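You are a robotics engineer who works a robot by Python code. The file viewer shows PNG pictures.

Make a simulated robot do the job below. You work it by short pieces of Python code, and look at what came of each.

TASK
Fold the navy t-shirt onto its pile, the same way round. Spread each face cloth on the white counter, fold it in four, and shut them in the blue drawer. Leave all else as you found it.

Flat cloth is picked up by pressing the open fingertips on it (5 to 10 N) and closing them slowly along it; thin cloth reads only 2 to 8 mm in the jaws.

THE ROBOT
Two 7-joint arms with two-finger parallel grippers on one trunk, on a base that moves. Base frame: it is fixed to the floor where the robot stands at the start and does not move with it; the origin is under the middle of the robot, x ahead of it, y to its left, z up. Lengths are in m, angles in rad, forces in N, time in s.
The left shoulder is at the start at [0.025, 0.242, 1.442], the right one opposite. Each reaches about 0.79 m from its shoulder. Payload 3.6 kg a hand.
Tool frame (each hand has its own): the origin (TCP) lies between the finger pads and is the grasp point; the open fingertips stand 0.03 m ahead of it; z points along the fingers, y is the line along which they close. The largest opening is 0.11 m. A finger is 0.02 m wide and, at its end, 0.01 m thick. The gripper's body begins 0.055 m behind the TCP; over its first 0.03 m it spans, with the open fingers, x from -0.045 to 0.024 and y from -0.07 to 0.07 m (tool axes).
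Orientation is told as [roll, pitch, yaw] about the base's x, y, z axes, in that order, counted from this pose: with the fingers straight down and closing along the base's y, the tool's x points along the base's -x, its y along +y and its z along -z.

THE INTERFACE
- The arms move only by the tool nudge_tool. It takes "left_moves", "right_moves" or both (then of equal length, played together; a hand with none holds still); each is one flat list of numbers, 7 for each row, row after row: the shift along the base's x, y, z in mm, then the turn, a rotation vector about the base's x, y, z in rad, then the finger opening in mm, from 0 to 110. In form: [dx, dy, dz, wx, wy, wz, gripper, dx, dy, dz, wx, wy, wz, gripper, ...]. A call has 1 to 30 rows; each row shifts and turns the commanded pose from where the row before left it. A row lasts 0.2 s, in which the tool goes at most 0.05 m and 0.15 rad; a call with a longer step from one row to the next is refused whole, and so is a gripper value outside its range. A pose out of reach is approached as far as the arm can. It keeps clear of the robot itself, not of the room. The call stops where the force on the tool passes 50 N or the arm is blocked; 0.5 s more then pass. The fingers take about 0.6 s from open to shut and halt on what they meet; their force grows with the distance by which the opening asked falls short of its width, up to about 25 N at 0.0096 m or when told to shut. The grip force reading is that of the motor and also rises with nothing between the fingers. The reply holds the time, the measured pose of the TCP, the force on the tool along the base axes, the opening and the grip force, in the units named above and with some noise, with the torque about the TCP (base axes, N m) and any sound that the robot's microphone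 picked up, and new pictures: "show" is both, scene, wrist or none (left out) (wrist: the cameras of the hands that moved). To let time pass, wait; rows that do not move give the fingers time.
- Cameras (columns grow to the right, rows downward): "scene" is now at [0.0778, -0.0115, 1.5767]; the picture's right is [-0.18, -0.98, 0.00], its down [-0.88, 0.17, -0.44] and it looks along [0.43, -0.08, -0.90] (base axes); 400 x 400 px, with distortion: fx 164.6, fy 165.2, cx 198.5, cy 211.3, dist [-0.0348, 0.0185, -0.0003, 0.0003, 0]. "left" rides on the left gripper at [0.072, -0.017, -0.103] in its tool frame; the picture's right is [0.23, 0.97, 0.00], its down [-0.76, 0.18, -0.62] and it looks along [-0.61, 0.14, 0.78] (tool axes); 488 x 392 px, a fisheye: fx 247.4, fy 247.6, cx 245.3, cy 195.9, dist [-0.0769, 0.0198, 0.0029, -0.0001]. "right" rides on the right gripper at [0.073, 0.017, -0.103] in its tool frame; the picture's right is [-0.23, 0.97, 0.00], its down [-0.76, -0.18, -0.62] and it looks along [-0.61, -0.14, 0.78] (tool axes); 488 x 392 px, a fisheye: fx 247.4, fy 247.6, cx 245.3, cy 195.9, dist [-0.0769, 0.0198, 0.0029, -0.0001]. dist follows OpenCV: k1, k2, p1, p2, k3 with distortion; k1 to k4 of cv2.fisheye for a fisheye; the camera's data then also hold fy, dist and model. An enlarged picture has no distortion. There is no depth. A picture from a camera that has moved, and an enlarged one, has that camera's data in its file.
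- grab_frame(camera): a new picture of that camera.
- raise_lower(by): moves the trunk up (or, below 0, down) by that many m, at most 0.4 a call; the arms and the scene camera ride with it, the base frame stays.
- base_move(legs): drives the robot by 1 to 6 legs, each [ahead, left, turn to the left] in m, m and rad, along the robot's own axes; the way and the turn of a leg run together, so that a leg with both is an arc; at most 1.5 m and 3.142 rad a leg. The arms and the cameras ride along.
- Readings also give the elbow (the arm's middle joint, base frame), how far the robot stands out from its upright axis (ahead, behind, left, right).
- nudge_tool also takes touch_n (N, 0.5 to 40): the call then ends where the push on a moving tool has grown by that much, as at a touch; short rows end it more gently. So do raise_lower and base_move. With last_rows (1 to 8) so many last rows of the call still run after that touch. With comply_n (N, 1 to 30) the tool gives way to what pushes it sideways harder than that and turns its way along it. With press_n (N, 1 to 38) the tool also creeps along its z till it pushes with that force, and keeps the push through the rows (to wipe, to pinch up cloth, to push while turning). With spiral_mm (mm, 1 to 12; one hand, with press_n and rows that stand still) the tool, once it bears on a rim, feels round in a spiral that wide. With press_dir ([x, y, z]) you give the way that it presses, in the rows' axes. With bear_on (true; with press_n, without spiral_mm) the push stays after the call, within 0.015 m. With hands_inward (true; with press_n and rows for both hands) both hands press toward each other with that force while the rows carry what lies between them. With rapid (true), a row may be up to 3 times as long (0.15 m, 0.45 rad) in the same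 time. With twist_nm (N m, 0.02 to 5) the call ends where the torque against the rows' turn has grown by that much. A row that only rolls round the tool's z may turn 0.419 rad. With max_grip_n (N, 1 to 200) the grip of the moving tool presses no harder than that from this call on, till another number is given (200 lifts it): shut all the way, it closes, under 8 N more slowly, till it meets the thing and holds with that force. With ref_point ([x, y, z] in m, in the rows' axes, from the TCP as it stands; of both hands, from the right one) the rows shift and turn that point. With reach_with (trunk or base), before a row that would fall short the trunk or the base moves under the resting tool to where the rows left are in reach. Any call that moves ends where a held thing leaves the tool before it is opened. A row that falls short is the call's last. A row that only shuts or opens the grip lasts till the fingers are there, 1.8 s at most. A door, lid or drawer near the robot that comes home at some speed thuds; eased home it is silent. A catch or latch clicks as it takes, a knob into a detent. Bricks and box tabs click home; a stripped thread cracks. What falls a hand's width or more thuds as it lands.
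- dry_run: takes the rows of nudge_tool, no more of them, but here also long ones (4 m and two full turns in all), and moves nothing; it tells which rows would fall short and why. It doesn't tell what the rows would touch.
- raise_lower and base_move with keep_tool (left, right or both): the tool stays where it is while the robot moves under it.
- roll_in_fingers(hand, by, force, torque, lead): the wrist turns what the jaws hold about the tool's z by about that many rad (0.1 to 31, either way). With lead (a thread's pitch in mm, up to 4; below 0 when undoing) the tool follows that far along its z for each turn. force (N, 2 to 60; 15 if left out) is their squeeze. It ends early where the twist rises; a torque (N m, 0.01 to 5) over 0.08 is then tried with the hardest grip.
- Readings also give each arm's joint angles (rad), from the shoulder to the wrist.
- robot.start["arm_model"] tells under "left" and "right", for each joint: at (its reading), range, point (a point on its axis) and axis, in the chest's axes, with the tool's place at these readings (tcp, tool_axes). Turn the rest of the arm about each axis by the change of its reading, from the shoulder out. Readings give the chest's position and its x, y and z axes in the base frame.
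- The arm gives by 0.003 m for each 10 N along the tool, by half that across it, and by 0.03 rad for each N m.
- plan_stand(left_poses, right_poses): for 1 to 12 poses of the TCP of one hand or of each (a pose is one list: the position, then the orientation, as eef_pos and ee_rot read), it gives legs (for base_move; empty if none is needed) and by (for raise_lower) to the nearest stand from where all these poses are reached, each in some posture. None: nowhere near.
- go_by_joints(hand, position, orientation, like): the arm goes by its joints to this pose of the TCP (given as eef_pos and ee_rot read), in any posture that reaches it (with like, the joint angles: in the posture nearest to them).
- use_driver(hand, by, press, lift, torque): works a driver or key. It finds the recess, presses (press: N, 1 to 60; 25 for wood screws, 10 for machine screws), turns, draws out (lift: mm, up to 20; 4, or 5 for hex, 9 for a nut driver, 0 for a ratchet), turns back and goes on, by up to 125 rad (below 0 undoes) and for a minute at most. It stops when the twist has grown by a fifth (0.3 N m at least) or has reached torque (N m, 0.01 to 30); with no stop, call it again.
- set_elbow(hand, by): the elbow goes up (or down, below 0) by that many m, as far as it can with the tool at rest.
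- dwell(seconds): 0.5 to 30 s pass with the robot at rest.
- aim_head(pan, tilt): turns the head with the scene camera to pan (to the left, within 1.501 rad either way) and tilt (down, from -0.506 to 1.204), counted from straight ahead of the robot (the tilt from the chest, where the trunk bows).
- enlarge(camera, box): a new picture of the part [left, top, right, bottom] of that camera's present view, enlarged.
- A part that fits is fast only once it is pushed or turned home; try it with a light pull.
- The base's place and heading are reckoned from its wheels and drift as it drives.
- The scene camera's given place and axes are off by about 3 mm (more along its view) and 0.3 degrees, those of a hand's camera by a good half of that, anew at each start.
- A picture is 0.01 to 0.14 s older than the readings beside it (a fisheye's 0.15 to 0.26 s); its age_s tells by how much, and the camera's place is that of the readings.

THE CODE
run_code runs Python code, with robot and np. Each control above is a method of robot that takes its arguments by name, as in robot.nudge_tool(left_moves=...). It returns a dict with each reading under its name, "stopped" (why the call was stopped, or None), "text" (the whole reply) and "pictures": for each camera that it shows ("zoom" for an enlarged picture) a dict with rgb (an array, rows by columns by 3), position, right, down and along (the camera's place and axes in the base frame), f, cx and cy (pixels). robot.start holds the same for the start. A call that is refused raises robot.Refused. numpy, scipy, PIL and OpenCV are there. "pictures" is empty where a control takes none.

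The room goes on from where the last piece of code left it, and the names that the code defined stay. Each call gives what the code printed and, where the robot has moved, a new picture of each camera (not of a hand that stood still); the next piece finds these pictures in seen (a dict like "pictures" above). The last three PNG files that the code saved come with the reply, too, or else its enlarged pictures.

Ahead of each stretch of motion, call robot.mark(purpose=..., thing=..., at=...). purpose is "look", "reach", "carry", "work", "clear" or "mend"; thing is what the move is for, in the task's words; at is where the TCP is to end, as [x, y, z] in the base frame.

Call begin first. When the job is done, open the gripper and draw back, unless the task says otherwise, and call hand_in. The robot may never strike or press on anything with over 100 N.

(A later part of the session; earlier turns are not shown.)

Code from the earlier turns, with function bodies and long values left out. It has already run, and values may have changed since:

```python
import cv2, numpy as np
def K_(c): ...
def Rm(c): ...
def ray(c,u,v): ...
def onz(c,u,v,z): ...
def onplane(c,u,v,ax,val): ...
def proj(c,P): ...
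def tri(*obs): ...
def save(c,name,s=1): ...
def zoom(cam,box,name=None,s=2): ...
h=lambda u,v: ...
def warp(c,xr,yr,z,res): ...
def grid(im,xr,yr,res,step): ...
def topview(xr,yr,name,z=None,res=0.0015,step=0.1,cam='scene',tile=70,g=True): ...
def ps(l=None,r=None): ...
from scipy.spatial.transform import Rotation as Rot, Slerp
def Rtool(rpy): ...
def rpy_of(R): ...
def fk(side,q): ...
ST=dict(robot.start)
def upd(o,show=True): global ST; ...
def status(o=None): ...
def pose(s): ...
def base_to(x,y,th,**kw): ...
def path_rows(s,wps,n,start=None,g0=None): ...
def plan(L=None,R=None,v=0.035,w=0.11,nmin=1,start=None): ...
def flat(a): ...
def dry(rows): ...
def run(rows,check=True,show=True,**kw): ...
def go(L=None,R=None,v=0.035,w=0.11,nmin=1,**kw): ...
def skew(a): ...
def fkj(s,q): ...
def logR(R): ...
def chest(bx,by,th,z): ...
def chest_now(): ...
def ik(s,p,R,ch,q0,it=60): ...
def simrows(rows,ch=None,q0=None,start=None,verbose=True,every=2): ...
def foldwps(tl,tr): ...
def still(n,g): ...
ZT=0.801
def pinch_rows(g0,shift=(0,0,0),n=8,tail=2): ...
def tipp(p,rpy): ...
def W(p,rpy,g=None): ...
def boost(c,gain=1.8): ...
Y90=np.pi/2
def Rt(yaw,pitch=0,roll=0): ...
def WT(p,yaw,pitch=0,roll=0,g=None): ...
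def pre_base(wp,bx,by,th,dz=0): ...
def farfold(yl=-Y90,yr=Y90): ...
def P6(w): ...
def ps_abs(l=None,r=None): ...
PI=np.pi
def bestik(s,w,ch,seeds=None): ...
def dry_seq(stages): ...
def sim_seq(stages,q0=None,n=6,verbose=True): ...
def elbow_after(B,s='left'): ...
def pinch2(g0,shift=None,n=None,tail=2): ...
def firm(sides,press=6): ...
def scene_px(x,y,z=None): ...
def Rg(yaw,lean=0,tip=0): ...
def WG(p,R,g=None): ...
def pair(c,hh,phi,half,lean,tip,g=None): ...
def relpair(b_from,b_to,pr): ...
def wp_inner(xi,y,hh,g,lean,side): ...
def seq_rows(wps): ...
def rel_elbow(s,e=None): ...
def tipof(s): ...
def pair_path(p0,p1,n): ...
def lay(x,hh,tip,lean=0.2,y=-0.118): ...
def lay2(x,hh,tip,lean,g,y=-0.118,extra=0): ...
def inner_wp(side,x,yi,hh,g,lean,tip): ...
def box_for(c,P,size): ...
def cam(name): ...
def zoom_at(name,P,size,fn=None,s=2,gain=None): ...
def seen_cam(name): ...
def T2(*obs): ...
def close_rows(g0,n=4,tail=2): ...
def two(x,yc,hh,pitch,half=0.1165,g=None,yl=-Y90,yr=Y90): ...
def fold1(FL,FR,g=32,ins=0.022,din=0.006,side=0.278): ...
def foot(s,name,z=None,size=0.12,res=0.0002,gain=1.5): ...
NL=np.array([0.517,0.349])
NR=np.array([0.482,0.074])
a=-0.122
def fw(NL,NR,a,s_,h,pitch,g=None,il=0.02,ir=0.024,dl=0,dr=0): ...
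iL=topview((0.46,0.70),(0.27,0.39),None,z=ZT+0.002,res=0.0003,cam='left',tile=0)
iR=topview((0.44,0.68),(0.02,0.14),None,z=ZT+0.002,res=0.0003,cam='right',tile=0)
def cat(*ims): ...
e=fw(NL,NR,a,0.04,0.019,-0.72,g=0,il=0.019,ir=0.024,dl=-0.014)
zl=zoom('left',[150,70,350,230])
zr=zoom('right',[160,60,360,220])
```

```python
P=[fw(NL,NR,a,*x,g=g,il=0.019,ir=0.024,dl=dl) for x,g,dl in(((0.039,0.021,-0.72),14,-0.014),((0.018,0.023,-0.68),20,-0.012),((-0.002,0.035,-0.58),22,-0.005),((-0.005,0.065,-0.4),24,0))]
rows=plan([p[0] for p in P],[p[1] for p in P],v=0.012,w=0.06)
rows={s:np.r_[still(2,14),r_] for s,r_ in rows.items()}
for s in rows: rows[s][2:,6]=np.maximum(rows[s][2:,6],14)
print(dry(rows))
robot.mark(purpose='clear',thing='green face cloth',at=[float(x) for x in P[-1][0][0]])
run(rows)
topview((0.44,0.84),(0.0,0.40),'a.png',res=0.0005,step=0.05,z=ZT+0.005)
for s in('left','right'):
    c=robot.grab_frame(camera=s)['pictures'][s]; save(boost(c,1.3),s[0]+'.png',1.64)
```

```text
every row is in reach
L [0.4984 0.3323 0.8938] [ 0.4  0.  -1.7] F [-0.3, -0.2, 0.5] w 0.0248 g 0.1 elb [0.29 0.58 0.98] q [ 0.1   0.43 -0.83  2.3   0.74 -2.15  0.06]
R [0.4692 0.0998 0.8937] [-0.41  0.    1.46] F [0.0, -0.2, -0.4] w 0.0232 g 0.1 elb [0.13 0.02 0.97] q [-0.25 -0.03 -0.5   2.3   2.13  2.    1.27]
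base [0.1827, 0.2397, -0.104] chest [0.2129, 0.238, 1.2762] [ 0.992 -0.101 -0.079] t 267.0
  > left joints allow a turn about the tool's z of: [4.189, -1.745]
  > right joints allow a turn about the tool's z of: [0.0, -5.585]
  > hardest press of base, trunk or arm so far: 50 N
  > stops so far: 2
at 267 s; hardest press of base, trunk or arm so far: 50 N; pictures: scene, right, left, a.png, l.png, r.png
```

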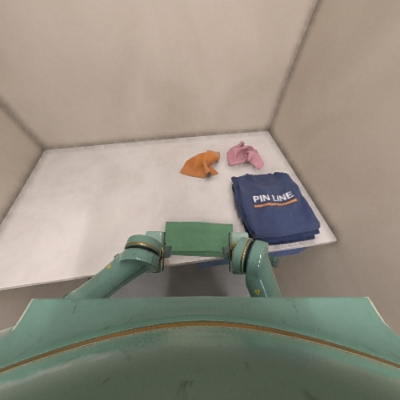

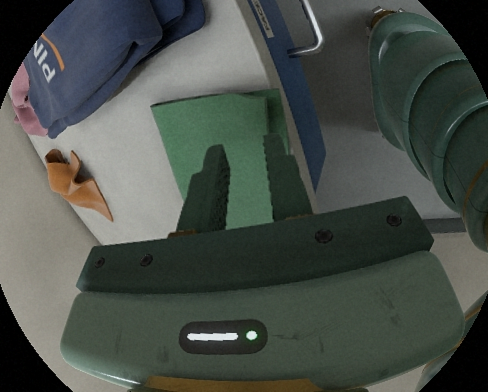

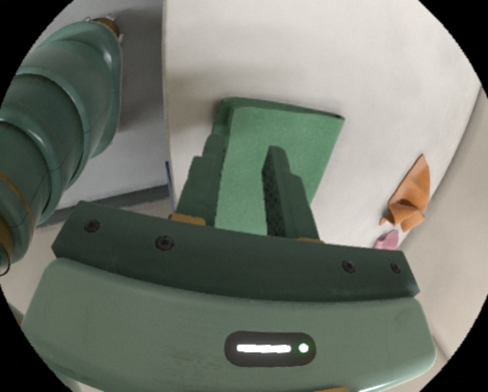

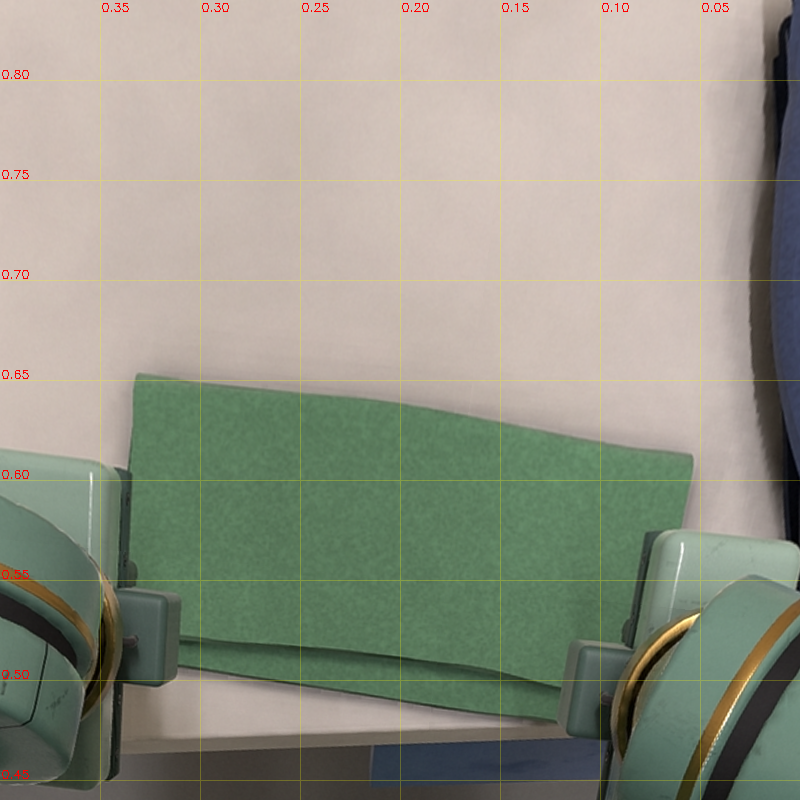

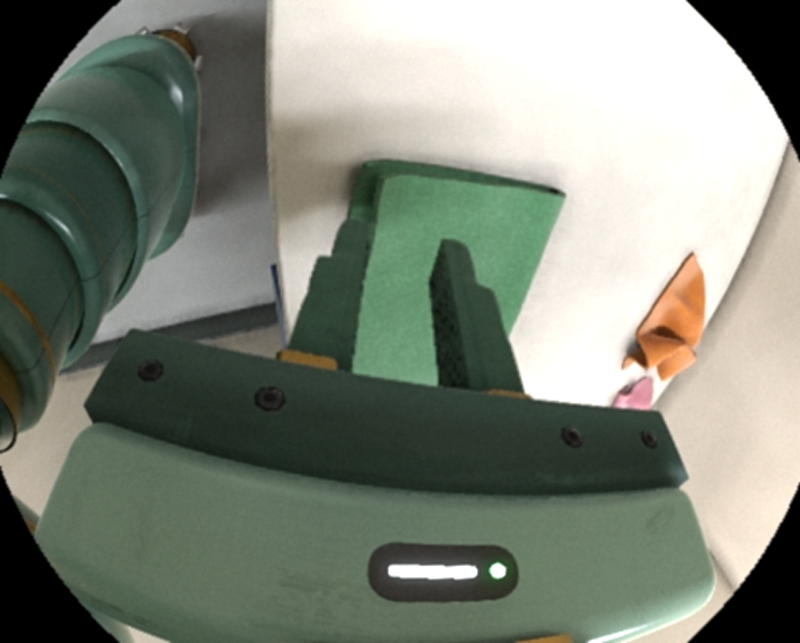

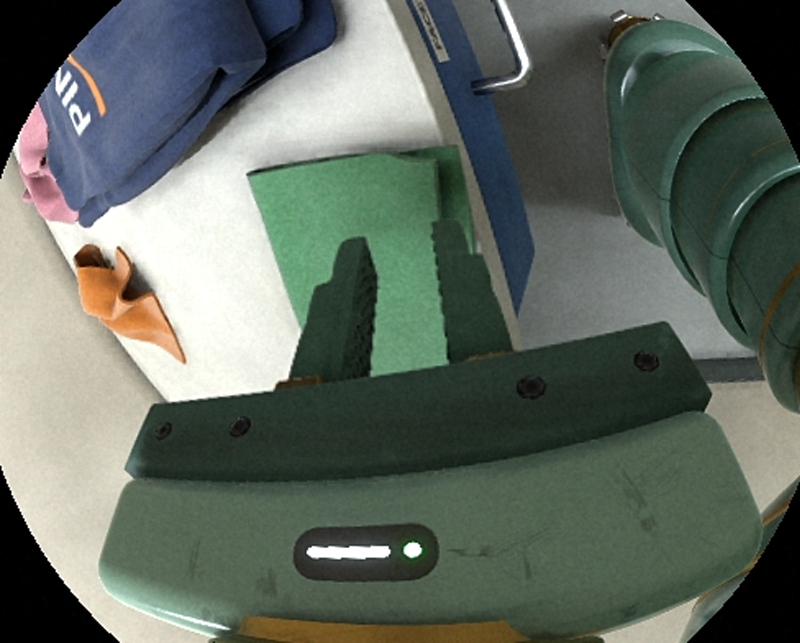

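```python
def f2(E,a,d,h,roll,g=None,yaw=PI,du=0,pitch=0):
    """E: middle of the left end's edge; d: along v from there"""
    u=np.array([np.cos(a),np.sin(a)]); v=np.array([-u[1],u[0]])
    return WG([*(np.array(E)+v*d+u*du),h],Rot.from_euler('z',a).as_matrix()@Rt(yaw,pitch,roll),g)
E=np.array([0.585,0.339]); a=-0.125
Lp=WT((0.56,0.56,0.10),-Y90,-0.3,g=30)
for B in[(0.183,0.24,-0.104,1.277),(0.15,0.36,-0.1,1.277),(0.18,0.32,0.0,1.277)]:
    st=[(B,Lp,f2(E,a,-0.12,0.07,0,yaw=2.5)),(B,Lp,f2(E,a,-0.015,0.005,-0.12)),(B,Lp,f2(E,a,0,0.005,-0.24)),(B,Lp,f2(E,a,0.045,0.02,-0.1)),(B,Lp,f2(E,a,-0.07,0.1,0.35)),(B,Lp,f2(E,a,-0.18,0.025,0.7)),(B,Lp,f2(E,a,-0.22,0.07,0.4))]
    print(B,dry_seq(st)[:300].replace('\n',' '))
    _=sim_seq([(b,None,r_) for b,l_,r_ in st])
```

```text
(0.183, 0.24, -0.104, 1.277) right hand would fall short: row 2, 3, 4, 5, 6 (row 2: the arm would meet the robot's body; short by 0.032 m and 0.157 rad; another posture of the arm reaches the last pose; with reach_with the robot looks for a place from which the rows are in reach)
r 0 err 0.000 q [ 0.48 -0.17 -0.71  1.57  2.22  2.6   0.37] elb [0.35 0.05 1.  ] rel elb [ 0.18 -0.17 -0.26] rel wr [ 0.37  0.02 -0.16]
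r 1 err 0.012 q [ 0.73 -0.37 -1.07  0.91  2.83  1.99  0.42] elb [0.4  0.11 1.06] rel elb [ 0.22 -0.1  -0.2 ] rel wr [ 0.37  0.14 -0.22]
r 2 err 0.039 q [ 0.76 -0.37 -1.17  0.92  2.83  2.06  0.45] elb [0.41 0.11 1.07] rel elb [ 0.22 -0.1  -0.19] rel wr [ 0.36  0.15 -0.22]
r 3 err 0.052 q [ 0.71 -0.37 -1.1   1.03  2.83  1.98  0.48] elb [0.4  0.11 1.06] rel elb [ 0.21 -0.1  -0.2 ] rel wr [ 0.35  0.15 -0.2 ]
r 4 err 0.026 q [ 0.5  -0.09 -0.72  1.67  2.83  2.21  0.12] elb [0.36 0.03 1.  ] rel elb [ 0.19 -0.19 -0.26] rel wr [ 0.37 -0.01 -0.14]
r 5 err 0.000 q [ 0.14 -0.26  0.06  1.69  2.83  2.16 -0.7 ] elb [0.26 0.07 0.98] rel elb [ 0.09 -0.16 -0.29] rel wr [ 0.38 -0.18 -0.25]
r 6 err 0.000 q [ 0.21 -0.05 -0.2   1.89  2.57  2.47 -0.58] elb [0.28 0.01 0.97] rel elb [ 0.11 -0.22 -0.3 ] rel wr [ 0.37 -0.17 -0.17]
(0.15, 0.36, -0.1, 1.277) every row is in reach
r 0 err 0.000 q [ 0.53  0.1  -0.59  1.65  2.46  2.57  0.28] elb [0.33 0.08 1.01] rel elb [ 0.2  -0.26 -0.26] rel wr [ 0.42 -0.1  -0.15]
r 1 err 0.000 q [ 0.62 -0.19 -0.76  1.13  2.54  2.17  0.02] elb [0.35 0.18 1.03] rel elb [ 0.21 -0.16 -0.23] rel wr [ 0.43  0.03 -0.22]
r 2 err 0.000 q [ 0.7  -0.3  -0.81  0.93  2.48  2.17  0.07] elb [0.37 0.21 1.05] rel elb [ 0.22 -0.13 -0.21] rel wr [ 0.43  0.07 -0.22]
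r 3 err 0.000 q [ 0.7  -0.36 -0.73  0.93  2.54  2.08  0.11] elb [0.37 0.22 1.06] rel elb [ 0.22 -0.11 -0.2 ] rel wr [ 0.43  0.09 -0.2 ]
r 4 err 0.000 q [ 0.48  0.07 -0.45  1.72  2.83  2.35 -0.22] elb [0.32 0.09 1.  ] rel elb [ 0.19 -0.25 -0.26] rel wr [ 0.42 -0.12 -0.14]
r 5 err 0.000 q [ 0.31 -0.08  0.28  1.52  2.83  2.35 -0.97] elb [0.27 0.12 0.98] rel elb [ 0.14 -0.22 -0.29] rel wr [ 0.42 -0.3  -0.25]
r 6 err 0.000 q [ 0.33  0.1   0.04  1.74  2.64  2.56 -0.86] elb [0.27 0.07 0.98] rel elb [ 0.15 -0.27 -0.28] rel wr [ 0.41 -0.28 -0.17]
(0.18, 0.32, 0.0, 1.277) right hand would fall short: row 6 (row 6: the arm would meet the robot's body; short by 0.005 m and 0.017 rad; another posture of the arm reaches the last pose; with reach_with the robot looks for a place from which the rows are in reach)
r 0 err 0.000 q [ 0.44  0.15 -0.63  1.82  2.36  2.7   0.35] elb [0.36 0.05 0.99] rel elb [ 0.17 -0.27 -0.27] rel wr [ 0.38 -0.1  -0.16]
r 1 err 0.000 q [ 0.54 -0.16 -0.78  1.29  2.46  2.28  0.09] elb [0.38 0.15 1.01] rel elb [ 0.19 -0.17 -0.25] rel wr [ 0.4   0.03 -0.22]
r 2 err 0.000 q [ 0.62 -0.25 -0.84  1.09  2.4   2.31  0.11] elb [0.4  0.18 1.03] rel elb [ 0.21 -0.14 -0.23] rel wr [ 0.4   0.07 -0.23]
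r 3 err 0.000 q [ 0.61 -0.33 -0.76  1.08  2.45  2.2   0.16] elb [0.39 0.2  1.04] rel elb [ 0.2  -0.12 -0.22] rel wr [ 0.4   0.09 -0.21]
r 4 err 0.000 q [ 0.37  0.09 -0.47  1.9   2.77  2.39 -0.1 ] elb [0.34 0.06 0.98] rel elb [ 0.16 -0.26 -0.28] rel wr [ 0.37 -0.13 -0.14]
r 5 err 0.000 q [ 0.13 -0.13  0.31  1.76  2.83  2.36 -0.91] elb [0.27 0.11 0.97] rel elb [ 0.09 -0.21 -0.3 ] rel wr [ 0.36 -0.3  -0.26]
r 6 err 0.000 q [ 0.15  0.09  0.07  1.97  2.62  2.59 -0.78] elb [0.28 0.05 0.97] rel elb [ 0.09 -0.27 -0.3 ] rel wr [ 0.35 -0.28 -0.18]
at 267 s; hardest press of base, trunk or arm so far: 50 N; pictures: scene
```

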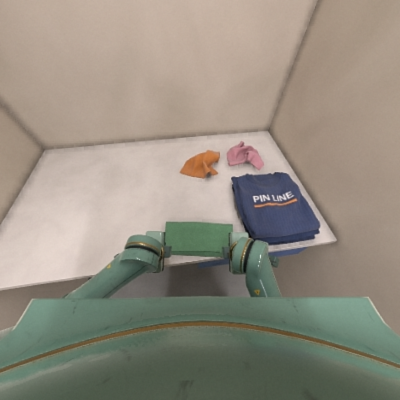

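```python
def relp(B,x,y,h,yaw,pitch,g=30):
    c,s=np.cos(B[2]),np.sin(B[2]); return WG([B[0]+c*x-s*y,B[1]+s*x+c*y,h],Rot.from_euler('z',B[2]).as_matrix()@Rt(yaw,pitch),g)
for B in[(0.15,0.42,-0.1,1.277),(0.16,0.30,0.25,1.277),(0.15,0.36,0.1,1.277),(0.16,0.40,0.0,1.277)]:
  for yaw in(PI,):
    Lp=relp(B,0.36,0.27,0.08,-Y90,-0.35)
    st=[(B,Lp,f2(E,a,-0.06,0.05,0,yaw=2.6)),(B,Lp,f2(E,a,-0.015,0.005,-0.12)),(B,Lp,f2(E,a,-0.03,0.005,-0.24)),(B,Lp,f2(E,a,0.03,0.012,0.0)),(B,Lp,f2(E,a,-0.07,0.1,0.35)),(B,Lp,f2(E,a,-0.18,0.025,0.7)),(B,Lp,f2(E,a,-0.22,0.07,0.4))]
    print(B,dry_seq(st)[:300].replace('\n',' '))
    _=sim_seq([(b,None,r_) for b,l_,r_ in st])
print(robot.start['arm_model']['right'])
```

```text
(0.15, 0.42, -0.1, 1.277) every row is in reach
r 0 err 0.000 q [ 0.53  0.09 -0.59  1.58  2.54  2.43  0.26] elb [0.33 0.15 1.01] rel elb [ 0.2  -0.25 -0.26] rel wr [ 0.43 -0.1  -0.17]
r 1 err 0.000 q [ 0.6  -0.02 -0.77  1.29  2.61  2.22 -0.03] elb [0.35 0.18 1.02] rel elb [ 0.21 -0.22 -0.24] rel wr [ 0.43 -0.03 -0.22]
r 2 err 0.000 q [ 0.65 -0.01 -0.86  1.25  2.55  2.3  -0.04] elb [0.36 0.18 1.02] rel elb [ 0.22 -0.22 -0.24] rel wr [ 0.43 -0.01 -0.22]
r 3 err 0.000 q [ 0.59 -0.1  -0.7   1.26  2.66  2.13 -0.  ] elb [0.35 0.21 1.02] rel elb [ 0.21 -0.19 -0.24] rel wr [ 0.43 -0.01 -0.21]
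r 4 err 0.000 q [ 0.45  0.15 -0.33  1.76  2.83  2.43 -0.37] elb [0.31 0.12 1.  ] rel elb [ 0.18 -0.28 -0.27] rel wr [ 0.42 -0.18 -0.14]
r 5 err 0.000 q [ 0.36  0.02  0.36  1.43  2.83  2.42 -1.1 ] elb [0.28 0.15 0.98] rel elb [ 0.16 -0.26 -0.28] rel wr [ 0.43 -0.36 -0.25]
r 6 err 0.000 q [ 0.36  0.19  0.14  1.67  2.67  2.6  -0.99] elb [0.28 0.1  0.99] rel elb [ 0.15 -0.3  -0.28] rel wr [ 0.42 -0.34 -0.17]
(0.16, 0.3, 0.25, 1.277) right hand would fall short: row 6 (row 6: the arm would meet the robot's body; short by 0.031 m and 0.07 rad; another posture of the arm reaches the last pose; with reach_with the robot looks for a place from which the rows are in reach)
r 0 err 0.000 q [ 0.38  0.14 -0.52  1.78  2.39  2.58  0.46] elb [0.39 0.08 0.99] rel elb [ 0.16 -0.27 -0.28] rel wr [ 0.39 -0.12 -0.18]
r 1 err 0.000 q [ 0.5   0.03 -0.68  1.44  2.49  2.36  0.17] elb [0.41 0.12 1.  ] rel elb [ 0.19 -0.23 -0.26] rel wr [ 0.42 -0.06 -0.22]
r 2 err 0.000 q [ 0.57  0.05 -0.78  1.38  2.44  2.48  0.14] elb [0.42 0.12 1.01] rel elb [ 0.2  -0.24 -0.25] rel wr [ 0.42 -0.05 -0.22]
r 3 err 0.000 q [ 0.5  -0.07 -0.6   1.39  2.53  2.22  0.21] elb [0.4  0.15 1.  ] rel elb [ 0.19 -0.2  -0.26] rel wr [ 0.42 -0.04 -0.21]
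r 4 err 0.000 q [ 0.26  0.23 -0.3   2.04  2.83  2.36  0.03] elb [0.36 0.04 0.98] rel elb [ 0.12 -0.3  -0.29] rel wr [ 0.35 -0.2  -0.14]
r 5 err 0.000 q [ 0.05 -0.16  0.57  1.88  2.83  2.39 -0.94] elb [0.27 0.12 0.96] rel elb [ 0.06 -0.21 -0.31] rel wr [ 0.3  -0.37 -0.26]
r 6 err 0.000 q [ 0.01  0.07  0.34  2.11  2.6   2.62 -0.79] elb [0.28 0.05 0.96] rel elb [ 0.05 -0.27 -0.31] rel wr [ 0.3  -0.35 -0.18]
(0.15, 0.36, 0.1, 1.277) every row is in reach
r 0 err 0.000 q [ 0.44  0.15 -0.54  1.71  2.47  2.51  0.37] elb [0.36 0.11 0.99] rel elb [ 0.18 -0.27 -0.27] rel wr [ 0.4  -0.12 -0.17]
r 1 err 0.000 q [ 0.54  0.04 -0.72  1.4   2.56  2.3   0.08] elb [0.38 0.15 1.01] rel elb [ 0.2  -0.23 -0.26] rel wr [ 0.42 -0.05 -0.22]
r 2 err 0.000 q [ 0.6   0.05 -0.81  1.35  2.5   2.4   0.06] elb [0.39 0.15 1.01] rel elb [ 0.21 -0.24 -0.25] rel wr [ 0.43 -0.04 -0.22]
r 3 err 0.000 q [ 0.53 -0.06 -0.65  1.36  2.6   2.19  0.11] elb [0.37 0.18 1.01] rel elb [ 0.2  -0.21 -0.26] rel wr [ 0.43 -0.04 -0.21]
r 4 err 0.000 q [ 0.33  0.21 -0.28  1.93  2.83  2.41 -0.18] elb [0.33 0.08 0.99] rel elb [ 0.15 -0.3  -0.28] rel wr [ 0.38 -0.21 -0.14]
r 5 err 0.000 q [ 0.18 -0.04  0.49  1.7   2.83  2.43 -1.02] elb [0.28 0.13 0.97] rel elb [ 0.1  -0.24 -0.3 ] rel wr [ 0.35 -0.38 -0.26]
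r 6 err 0.000 q [ 0.15  0.16  0.27  1.92  2.65  2.63 -0.89] elb [0.28 0.07 0.97] rel elb [ 0.09 -0.3  -0.3 ] rel wr [ 0.35 -0.36 -0.18]
(0.16, 0.4, 0.0, 1.277) every row is in reach
r 0 err 0.000 q [ 0.46  0.16 -0.57  1.7   2.51  2.5   0.31] elb [0.35 0.12 1.  ] rel elb [ 0.18 -0.28 -0.27] rel wr [ 0.4  -0.12 -0.17]
r 1 err 0.000 q [ 0.55  0.06 -0.76  1.42  2.59  2.29  0.02] elb [0.37 0.16 1.01] rel elb [ 0.2  -0.24 -0.26] rel wr [ 0.42 -0.05 -0.22]
r 2 err 0.000 q [ 0.6   0.07 -0.86  1.37  2.53  2.39  0.01] elb [0.38 0.16 1.01] rel elb [ 0.21 -0.24 -0.25] rel wr [ 0.42 -0.04 -0.22]
r 3 err 0.000 q [ 0.53 -0.04 -0.69  1.39  2.63  2.2   0.05] elb [0.36 0.19 1.01] rel elb [ 0.2  -0.21 -0.26] rel wr [ 0.42 -0.03 -0.21]
r 4 err 0.000 q [ 0.36  0.2  -0.29  1.89  2.83  2.44 -0.29] elb [0.32 0.1  0.99] rel elb [ 0.15 -0.3  -0.28] rel wr [ 0.39 -0.21 -0.14]
r 5 err 0.000 q [ 0.24  0.01  0.44  1.6   2.83  2.46 -1.09] elb [0.28 0.14 0.97] rel elb [ 0.12 -0.26 -0.3 ] rel wr [ 0.38 -0.38 -0.25]
r 6 err 0.000 q [ 0.22  0.2   0.23  1.83  2.66  2.64 -0.97] elb [0.28 0.09 0.98] rel elb [ 0.11 -0.31 -0.29] rel wr [ 0.37 -0.36 -0.17]
{'at': [0.42743, -0.07645, -0.11833, 1.40237, 2.27713, 2.30872, 2.42234], 'range': [[-1.15192, 2.96706], [-0.40143, 2.56563], [-2.56563, 2.56563], [0.03491, 2.51327], [-2.86234, 2.86234], [-2.86234, 2.86234], [-3.00197, 3.00197]], 'point': [[0.0195, -0.1736, 0.0003], [0.0195, -0.2417, 0.0003], [0.0582, -0.2345, -0.0847], [0.1748, -0.2144, -0.2706], [0.2704, -0.2009, -0.2745], [0.4577, -0.1757, -0.2232], [0.4582, -0.1755, -0.2782]], 'axis': [[0.0, -1.0, 0.0], [-0.9099, 0.0, -0.4148], [0.4136, 0.0764, -0.9073], [0.1389, -0.9901, -0.02], [0.9564, 0.1289, 0.262], [0.5695, 0.6576, -0.4933], [0.0075, 0.004, -1.0]], 'slides': [False, False, False, False, False, False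, False], 'tcp': [0.4592, -0.1749, -0.4132], 'tool_axes': [[-0.9999, -0.0073, -0.0076], [-0.0073, 1.0, 0.0039], [0.0075, 0.004, -1.0]]}
at 267 s; hardest press of base, trunk or arm so far: 50 N; pictures: scene
```

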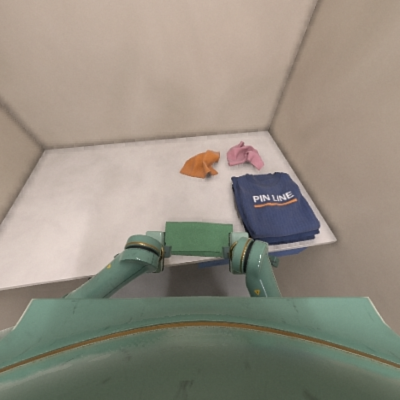

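```python
robot.mark(purpose='reach',thing='green face cloth, left end',at=[0.585,0.325,0.84])
base_to(0.16,0.40,0.0)
topview((0.44,0.84),(0.0,0.40),'a.png',res=0.0005,step=0.05,z=ZT+0.005)
c=robot.grab_frame(camera='right')['pictures']['right']; save(boost(c,1.3),'r.png',1.64)
```

```text
L [0.4619 0.5241 0.8937] [ 0.4   0.   -1.59] F [-0.2, 0.0, 0.6] w 0.0248 g 0.0 elb [0.23 0.75 0.98] q [ 0.1   0.43 -0.83  2.3   0.74 -2.15  0.06]
R [0.4579 0.2894 0.8939] [-0.41  0.    1.57] F [-0.1, 0.1, -0.2] w 0.0232 g 0.0 elb [0.14 0.16 0.97] q [-0.22  0.03 -0.54  2.3   2.14  2.03  1.32]
base [0.1607, 0.3957, 0.004] chest [0.1884, 0.399, 1.2768] [ 0.997  0.007 -0.079] t 269.9
  > hardest press of base, trunk or arm so far: 50 N
  > stops so far: 2
at 270 s; hardest press of base, trunk or arm so far: 50 N; pictures: scene, right, left, a.png, r.png
```

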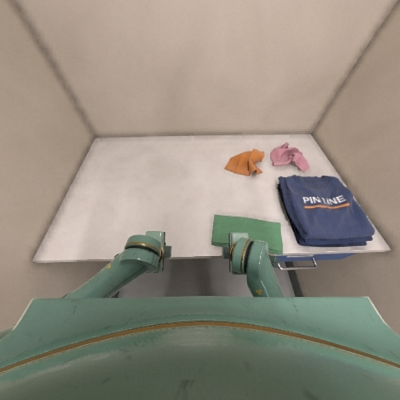

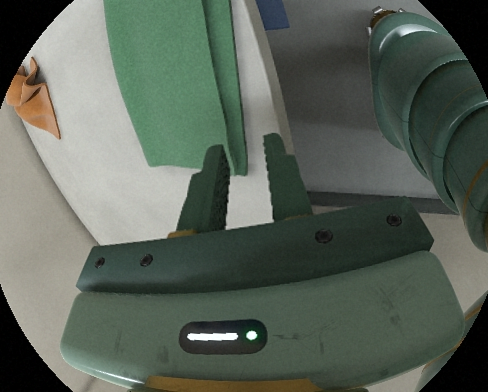

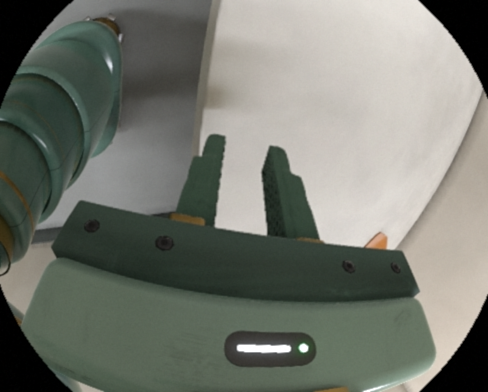

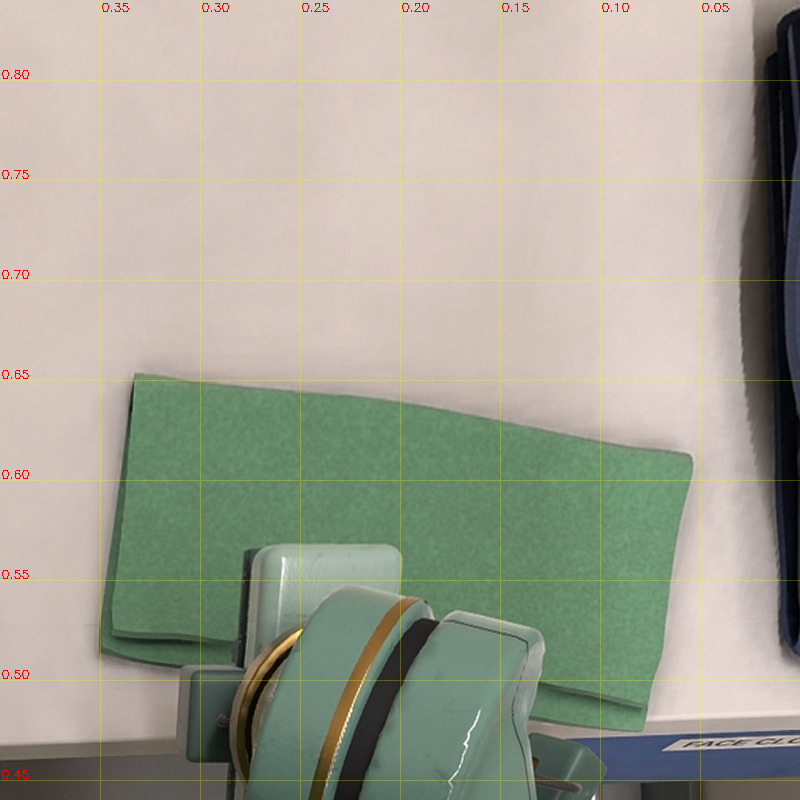

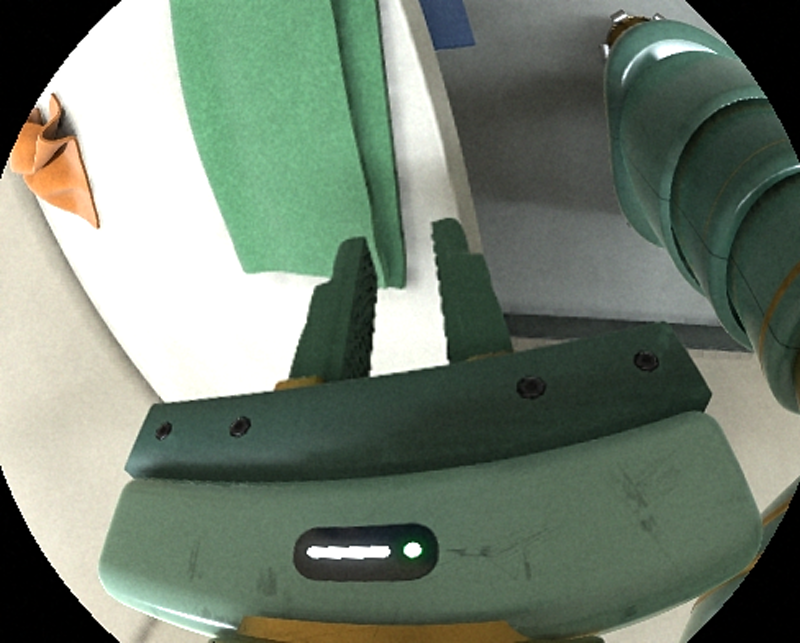

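```python
E=np.array([0.578,0.3425]); a=-0.135
u=np.array([np.cos(a),np.sin(a)]); v=np.array([-u[1],u[0]])
go(None,[f2(E,a,-0.02,0.04,-0.08,g=38,yaw=2.9,du=-0.015),f2(E,a,-0.015,0.011,-0.13,g=38)],v=0.035,w=0.13)
save(foot('right',None,z=ZT+0.003),'a.png')
print(ST['right_torque'], rel_elbow('right'))
```

```text
L [0.462  0.5237 0.8938] [ 0.4   0.   -1.59] F [-0.3, -0.2, 0.4] w 0.0248 g 0.1 elb [0.23 0.75 0.98] q [ 0.09  0.43 -0.83  2.3   0.74 -2.15  0.06]
R [0.5761 0.3313 0.8416] [ 0.13 -0.    3.01] F [0.0, -0.2, -0.3] w 0.0383 g 0.0 elb [0.37 0.16 1.  ] q [ 0.55  0.06 -0.78  1.46  2.54  2.37  0.01]
base [0.1607, 0.3957, 0.004] chest [0.1886, 0.3985, 1.2765] [ 0.997  0.007 -0.079] t 272.6
  > right joints allow a turn about the tool's z of: [1.396, -3.142]
  > hardest press of base, trunk or arm so far: 50 N
  > stops so far: 2
Traceback (most recent call last):
  File "code109", line 5, in <module>
    print(ST['right_torque'], rel_elbow('right'))
          ~~^^^^^^^^^^^^^^^^
KeyError: 'right_torque'
at 273 s; hardest press of base, trunk or arm so far: 50 N; pictures: scene, right, a.png
```

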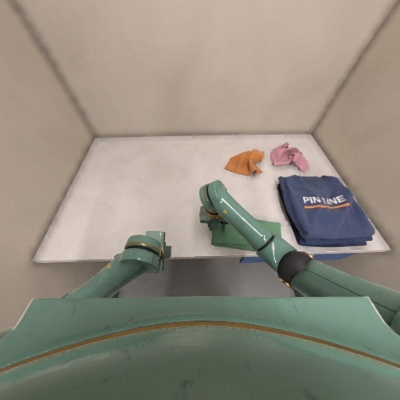

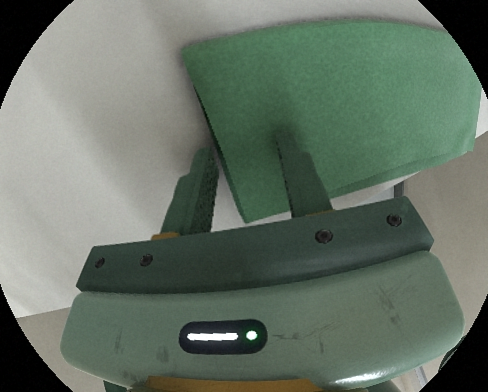

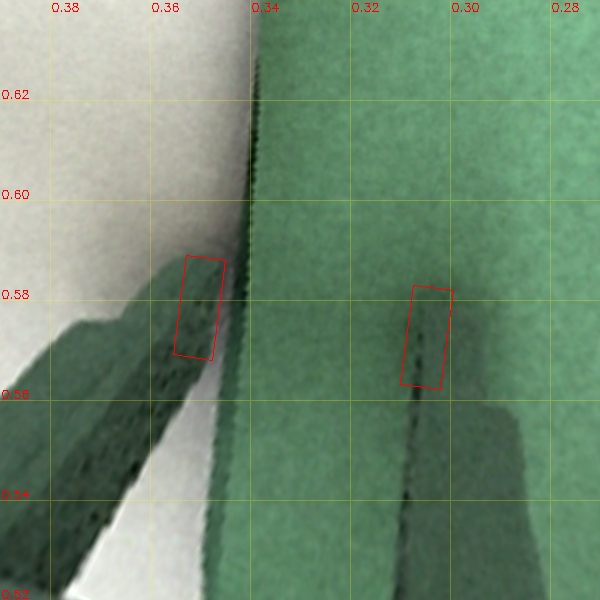

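```python
tk=[k for k in ST if 'torq' in k]; print(tk,[ST[k] for k in tk])
robot.mark(purpose='work',thing='green face cloth, pinch left end',at=[0.574,0.315,0.833])
a_=still(6,38); a_[0,:2]=1.0*v; a_[0,2]=-3
run({'right':a_},check=False,press_n=8)
print([ST[k] for k in tk],tipof('right')[2]-ZT)
save(boost(zoom('right',[160,70,340,250]),1.5),'a.png',1.64)
```

```text
['left_wrist_torque', 'right_wrist_torque'] [[-0.02, -0.01, 0.01], [0.03, 0.0, 0.01]]
L [0.4619 0.5236 0.8939] [ 0.4   0.   -1.59] F [-0.1, -0.1, 0.4] w 0.0248 g 0.1 elb [0.23 0.75 0.98] q [ 0.09  0.43 -0.83  2.3   0.74 -2.15  0.06]
R [0.5758 0.3308 0.8321] [0.13 0.   3.01] F [0.1, -3.2, 9.3] w 0.037 g 0.1 elb [0.36 0.16 1.  ] q [ 0.52  0.04 -0.76  1.43  2.54  2.32  0.02]
base [0.1607, 0.3957, 0.004] chest [0.1879, 0.3981, 1.2765] [ 0.997  0.007 -0.079] t 274.1
  > right joints allow a turn about the tool's z of: [1.222, -3.142]
  > hardest press of base, trunk or arm so far: 50 N
  > stops so far: 2
[[-0.02, 0.02, 0.02], [0.05, 0.04, 0.02]] 0.001360980725621852
at 274 s; hardest press of base, trunk or arm so far: 50 N; pictures: scene, right, a.png
```

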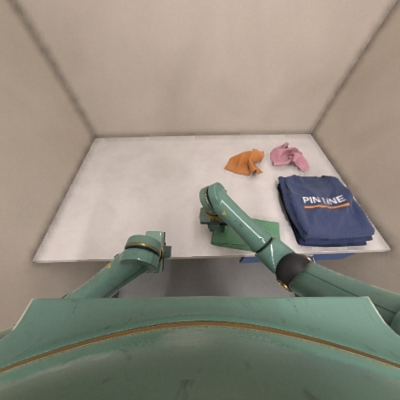

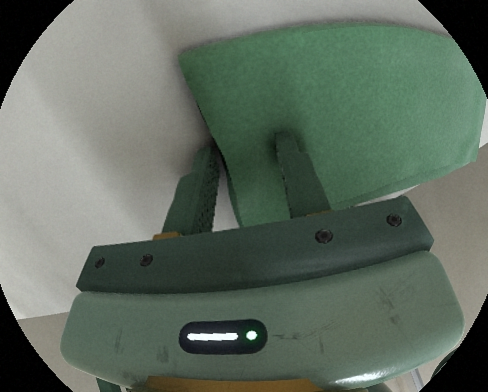

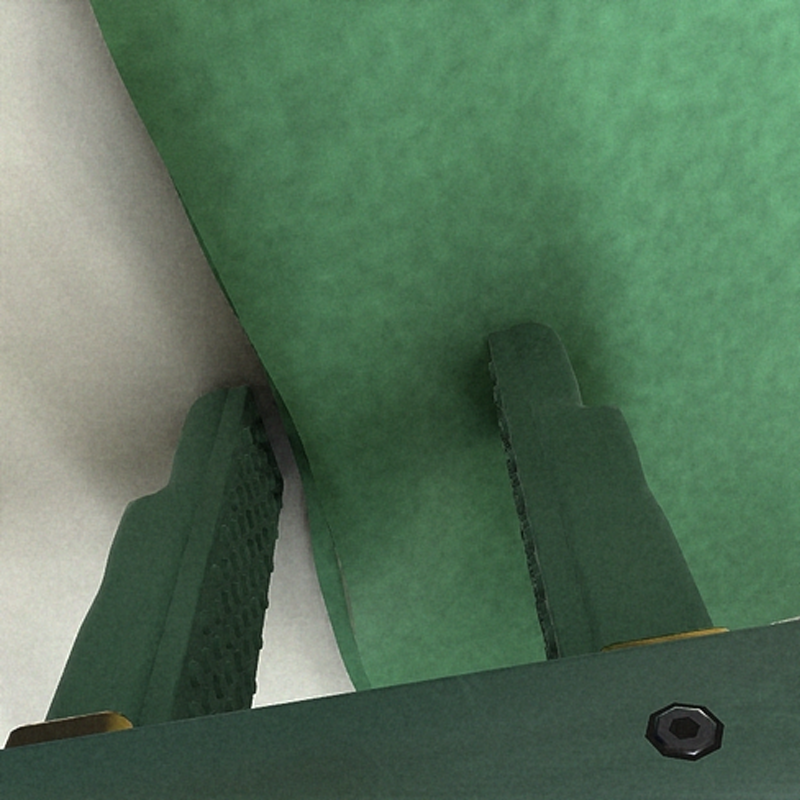

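```python
def pinch_edge(s,mk,g0,d0,d1,r0,r1,n=6,press=8):
    """mk(d,roll,g) -> waypoint at constant fingertip height"""
    wps=[mk(d0+(d1-d0)*t,r0+(r1-r0)*t**1.5,g0*(1-t)) for t in np.linspace(0,1,n+1)]
    rows=np.r_[seq_rows(wps),still(2,0)]
    run({s:rows},check=False,press_n=press); firm([s])
pinch_edge('right',lambda d,r_,g:f2(E,a,d,0,r_,g),37,-0.015,-0.029,-0.13,-0.21)
save(boost(zoom('right',[160,70,340,250]),1.5),'a.png',1.64)
topview((0.44,0.84),(0.0,0.40),'b.png',res=0.0005,step=0.05,z=ZT+0.005)
```

```text
L [0.4621 0.5238 0.8939] [ 0.4   0.   -1.59] F [-0.1, -0.4, 0.3] w 0.0248 g 0.1 elb [0.23 0.75 0.98] q [ 0.09  0.43 -0.83  2.3   0.74 -2.15  0.06]
R [0.5743 0.3207 0.8318] [0.21 0.   3.01] F [0.5, 1.6, 6.6] w 0.0076 g 20.3 elb [0.37 0.16 1.01] q [ 0.55  0.06 -0.82  1.42  2.5   2.39  0.01]
base [0.1607, 0.3957, 0.004] chest [0.1881, 0.3985, 1.2764] [ 0.997  0.007 -0.079] t 275.9
  > right joints allow a turn about the tool's z of: [1.396, -3.316]
  > hardest press of base, trunk or arm so far: 50 N
  > stops so far: 2
at 276 s; hardest press of base, trunk or arm so far: 50 N; pictures: scene, right, a.png, b.png
```

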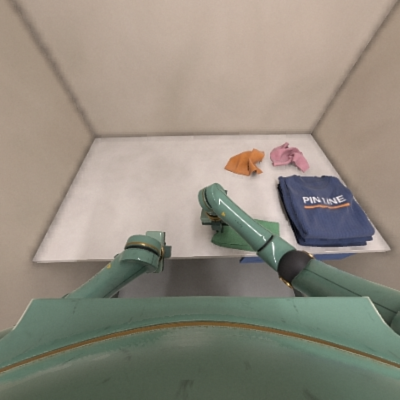

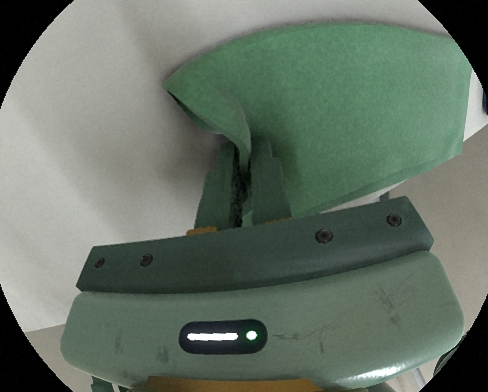

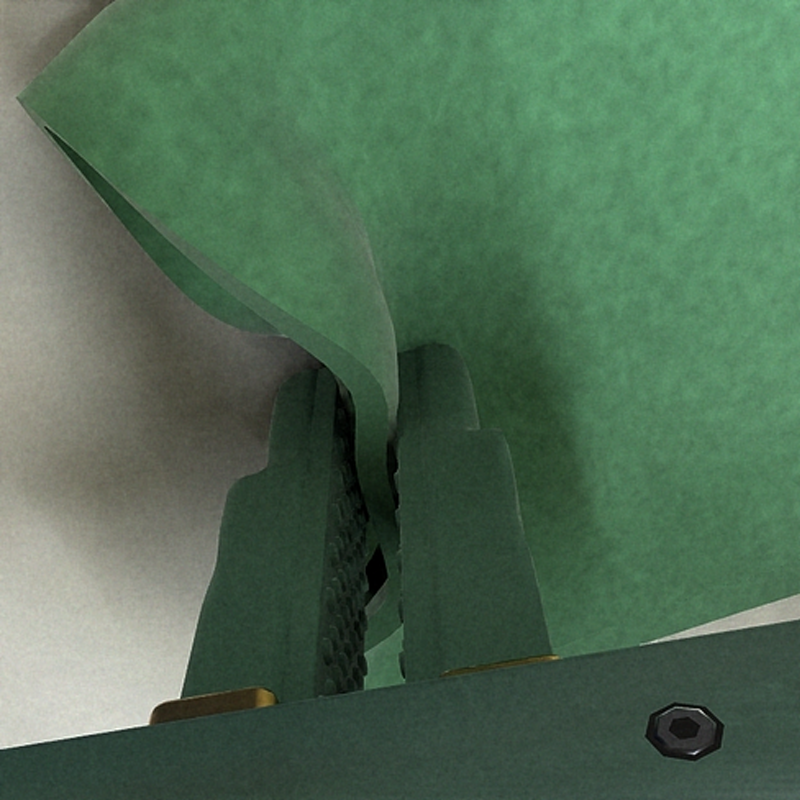

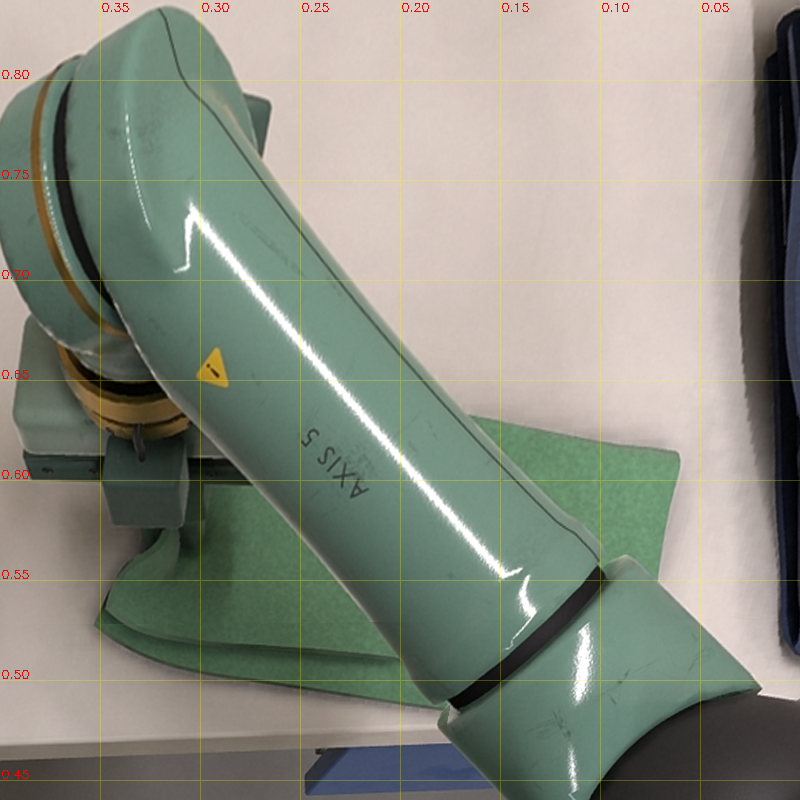

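```python
P=[f2(E,a,0.0,0.008,-0.15,0),f2(E,a,0.026,0.014,-0.05,0),f2(E,a,0.002,0.042,0.08,0),f2(E,a,-0.068,0.103,0.35,0),f2(E,a,-0.13,0.07,0.55,0,du=0.002),f2(E,a,-0.168,0.03,0.7,0,du=0.003)]
rows=plan(None,P,v=0.02,w=0.07); print(len(rows['right']),dry(rows))
robot.mark(purpose='work',thing='green face cloth, second fold',at=[float(x) for x in P[-1][0]])
run(rows)
topview((0.44,0.84),(0.0,0.40),'a.png',res=0.0005,step=0.05,z=ZT+0.005)
c=robot.grab_frame(camera='right')['pictures']['right']; save(boost(c,1.3),'r.png',1.64)
```

```text
17 every row is in reach
L [0.4623 0.5237 0.894 ] [ 0.4   0.   -1.59] F [-0.2, -0.3, 0.5] w 0.0248 g 0.0 elb [0.23 0.75 0.98] q [ 0.09  0.43 -0.83  2.3   0.74 -2.15  0.06]
R [0.5558 0.1551 0.8508] [-0.7  -0.    3.01] F [0.0, -0.2, -0.7] w 0.0067 g 18.0 elb [0.28 0.16 0.97] q [ 0.22 -0.06  0.47  1.66  2.73  2.52 -1.13]
base [0.1607, 0.3957, 0.004] chest [0.1888, 0.3984, 1.2765] [ 0.997  0.007 -0.079] t 279.7
  > right joints allow a turn about the tool's z of: [0.873, -1.92]
  > hardest press of base, trunk or arm so far: 50 N
  > stops so far: 2
at 280 s; hardest press of base, trunk or arm so far: 50 N; pictures: scene, right, a.png, r.png
```

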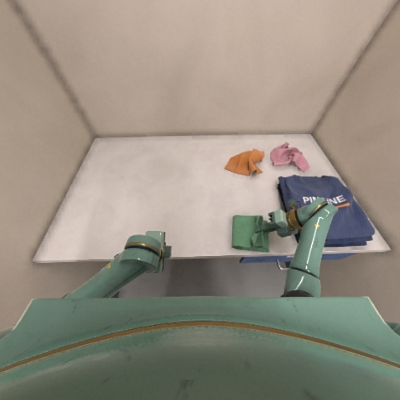

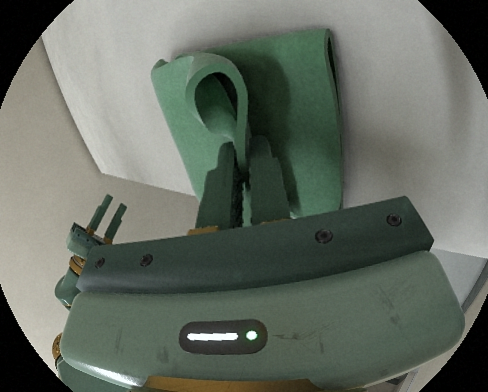

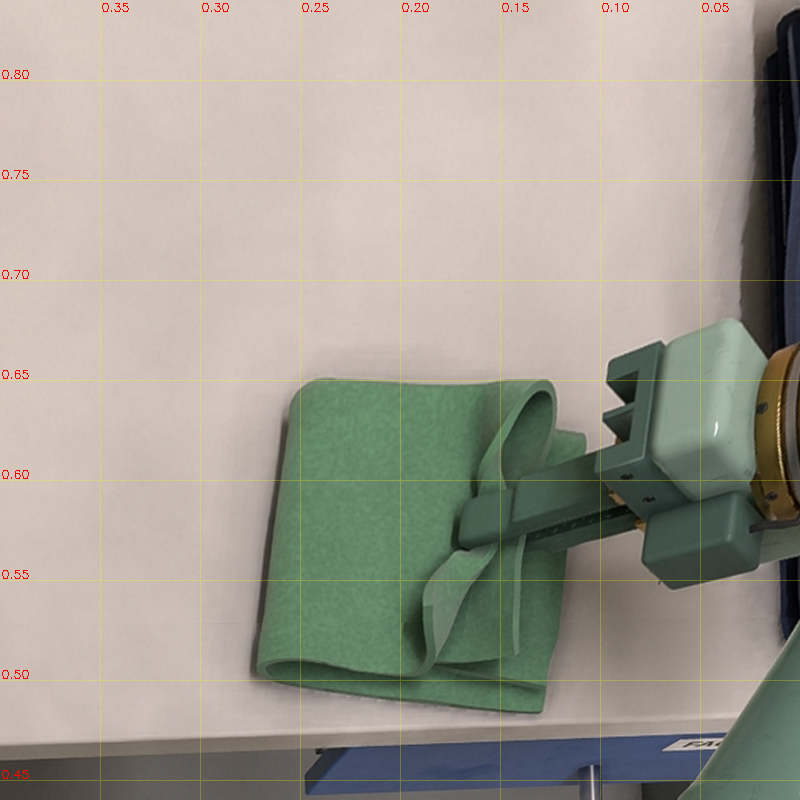

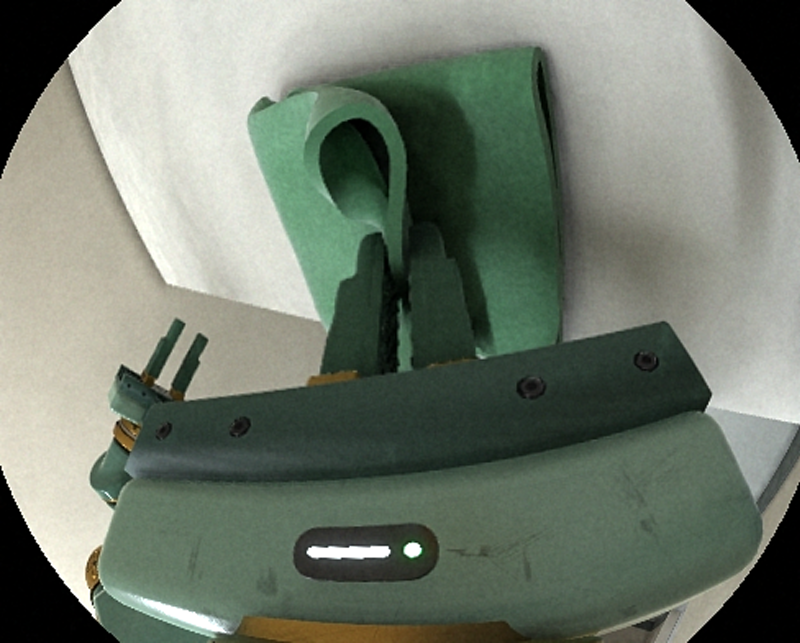

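```python
go(None,[f2(E,a,-0.185,0.024,0.7,0,du=0.003)],v=0.008,w=0.07,show=False)
topview((0.44,0.74),(0.0,0.30),'a.png',res=0.0005,step=0.05,z=ZT+0.005)
c=robot.grab_frame(camera='right')['pictures']['right']; save(boost(c,1.3),'r.png',1.64)
status()
```

```text
L [0.4623 0.5237 0.8938] [ 0.4   0.   -1.59] F [-0.3, -0.3, 0.5] w 0.0248 g 0.1 elb [0.23 0.75 0.98] q [ 0.09  0.43 -0.83  2.3   0.74 -2.15  0.06]
R [0.5536 0.1397 0.8488] [-0.7  -0.    3.01] F [-0.2, -0.2, -0.8] w 0.0067 g 17.8 elb [0.28 0.16 0.97] q [ 0.24 -0.05  0.51  1.64  2.69  2.56 -1.2 ]
base [0.1607, 0.3957, 0.004] chest [0.1887, 0.3984, 1.2768] [ 0.997  0.007 -0.079] t 280.6
at 281 s; hardest press of base, trunk or arm so far: 50 N; pictures: scene, right, a.png, r.png
```

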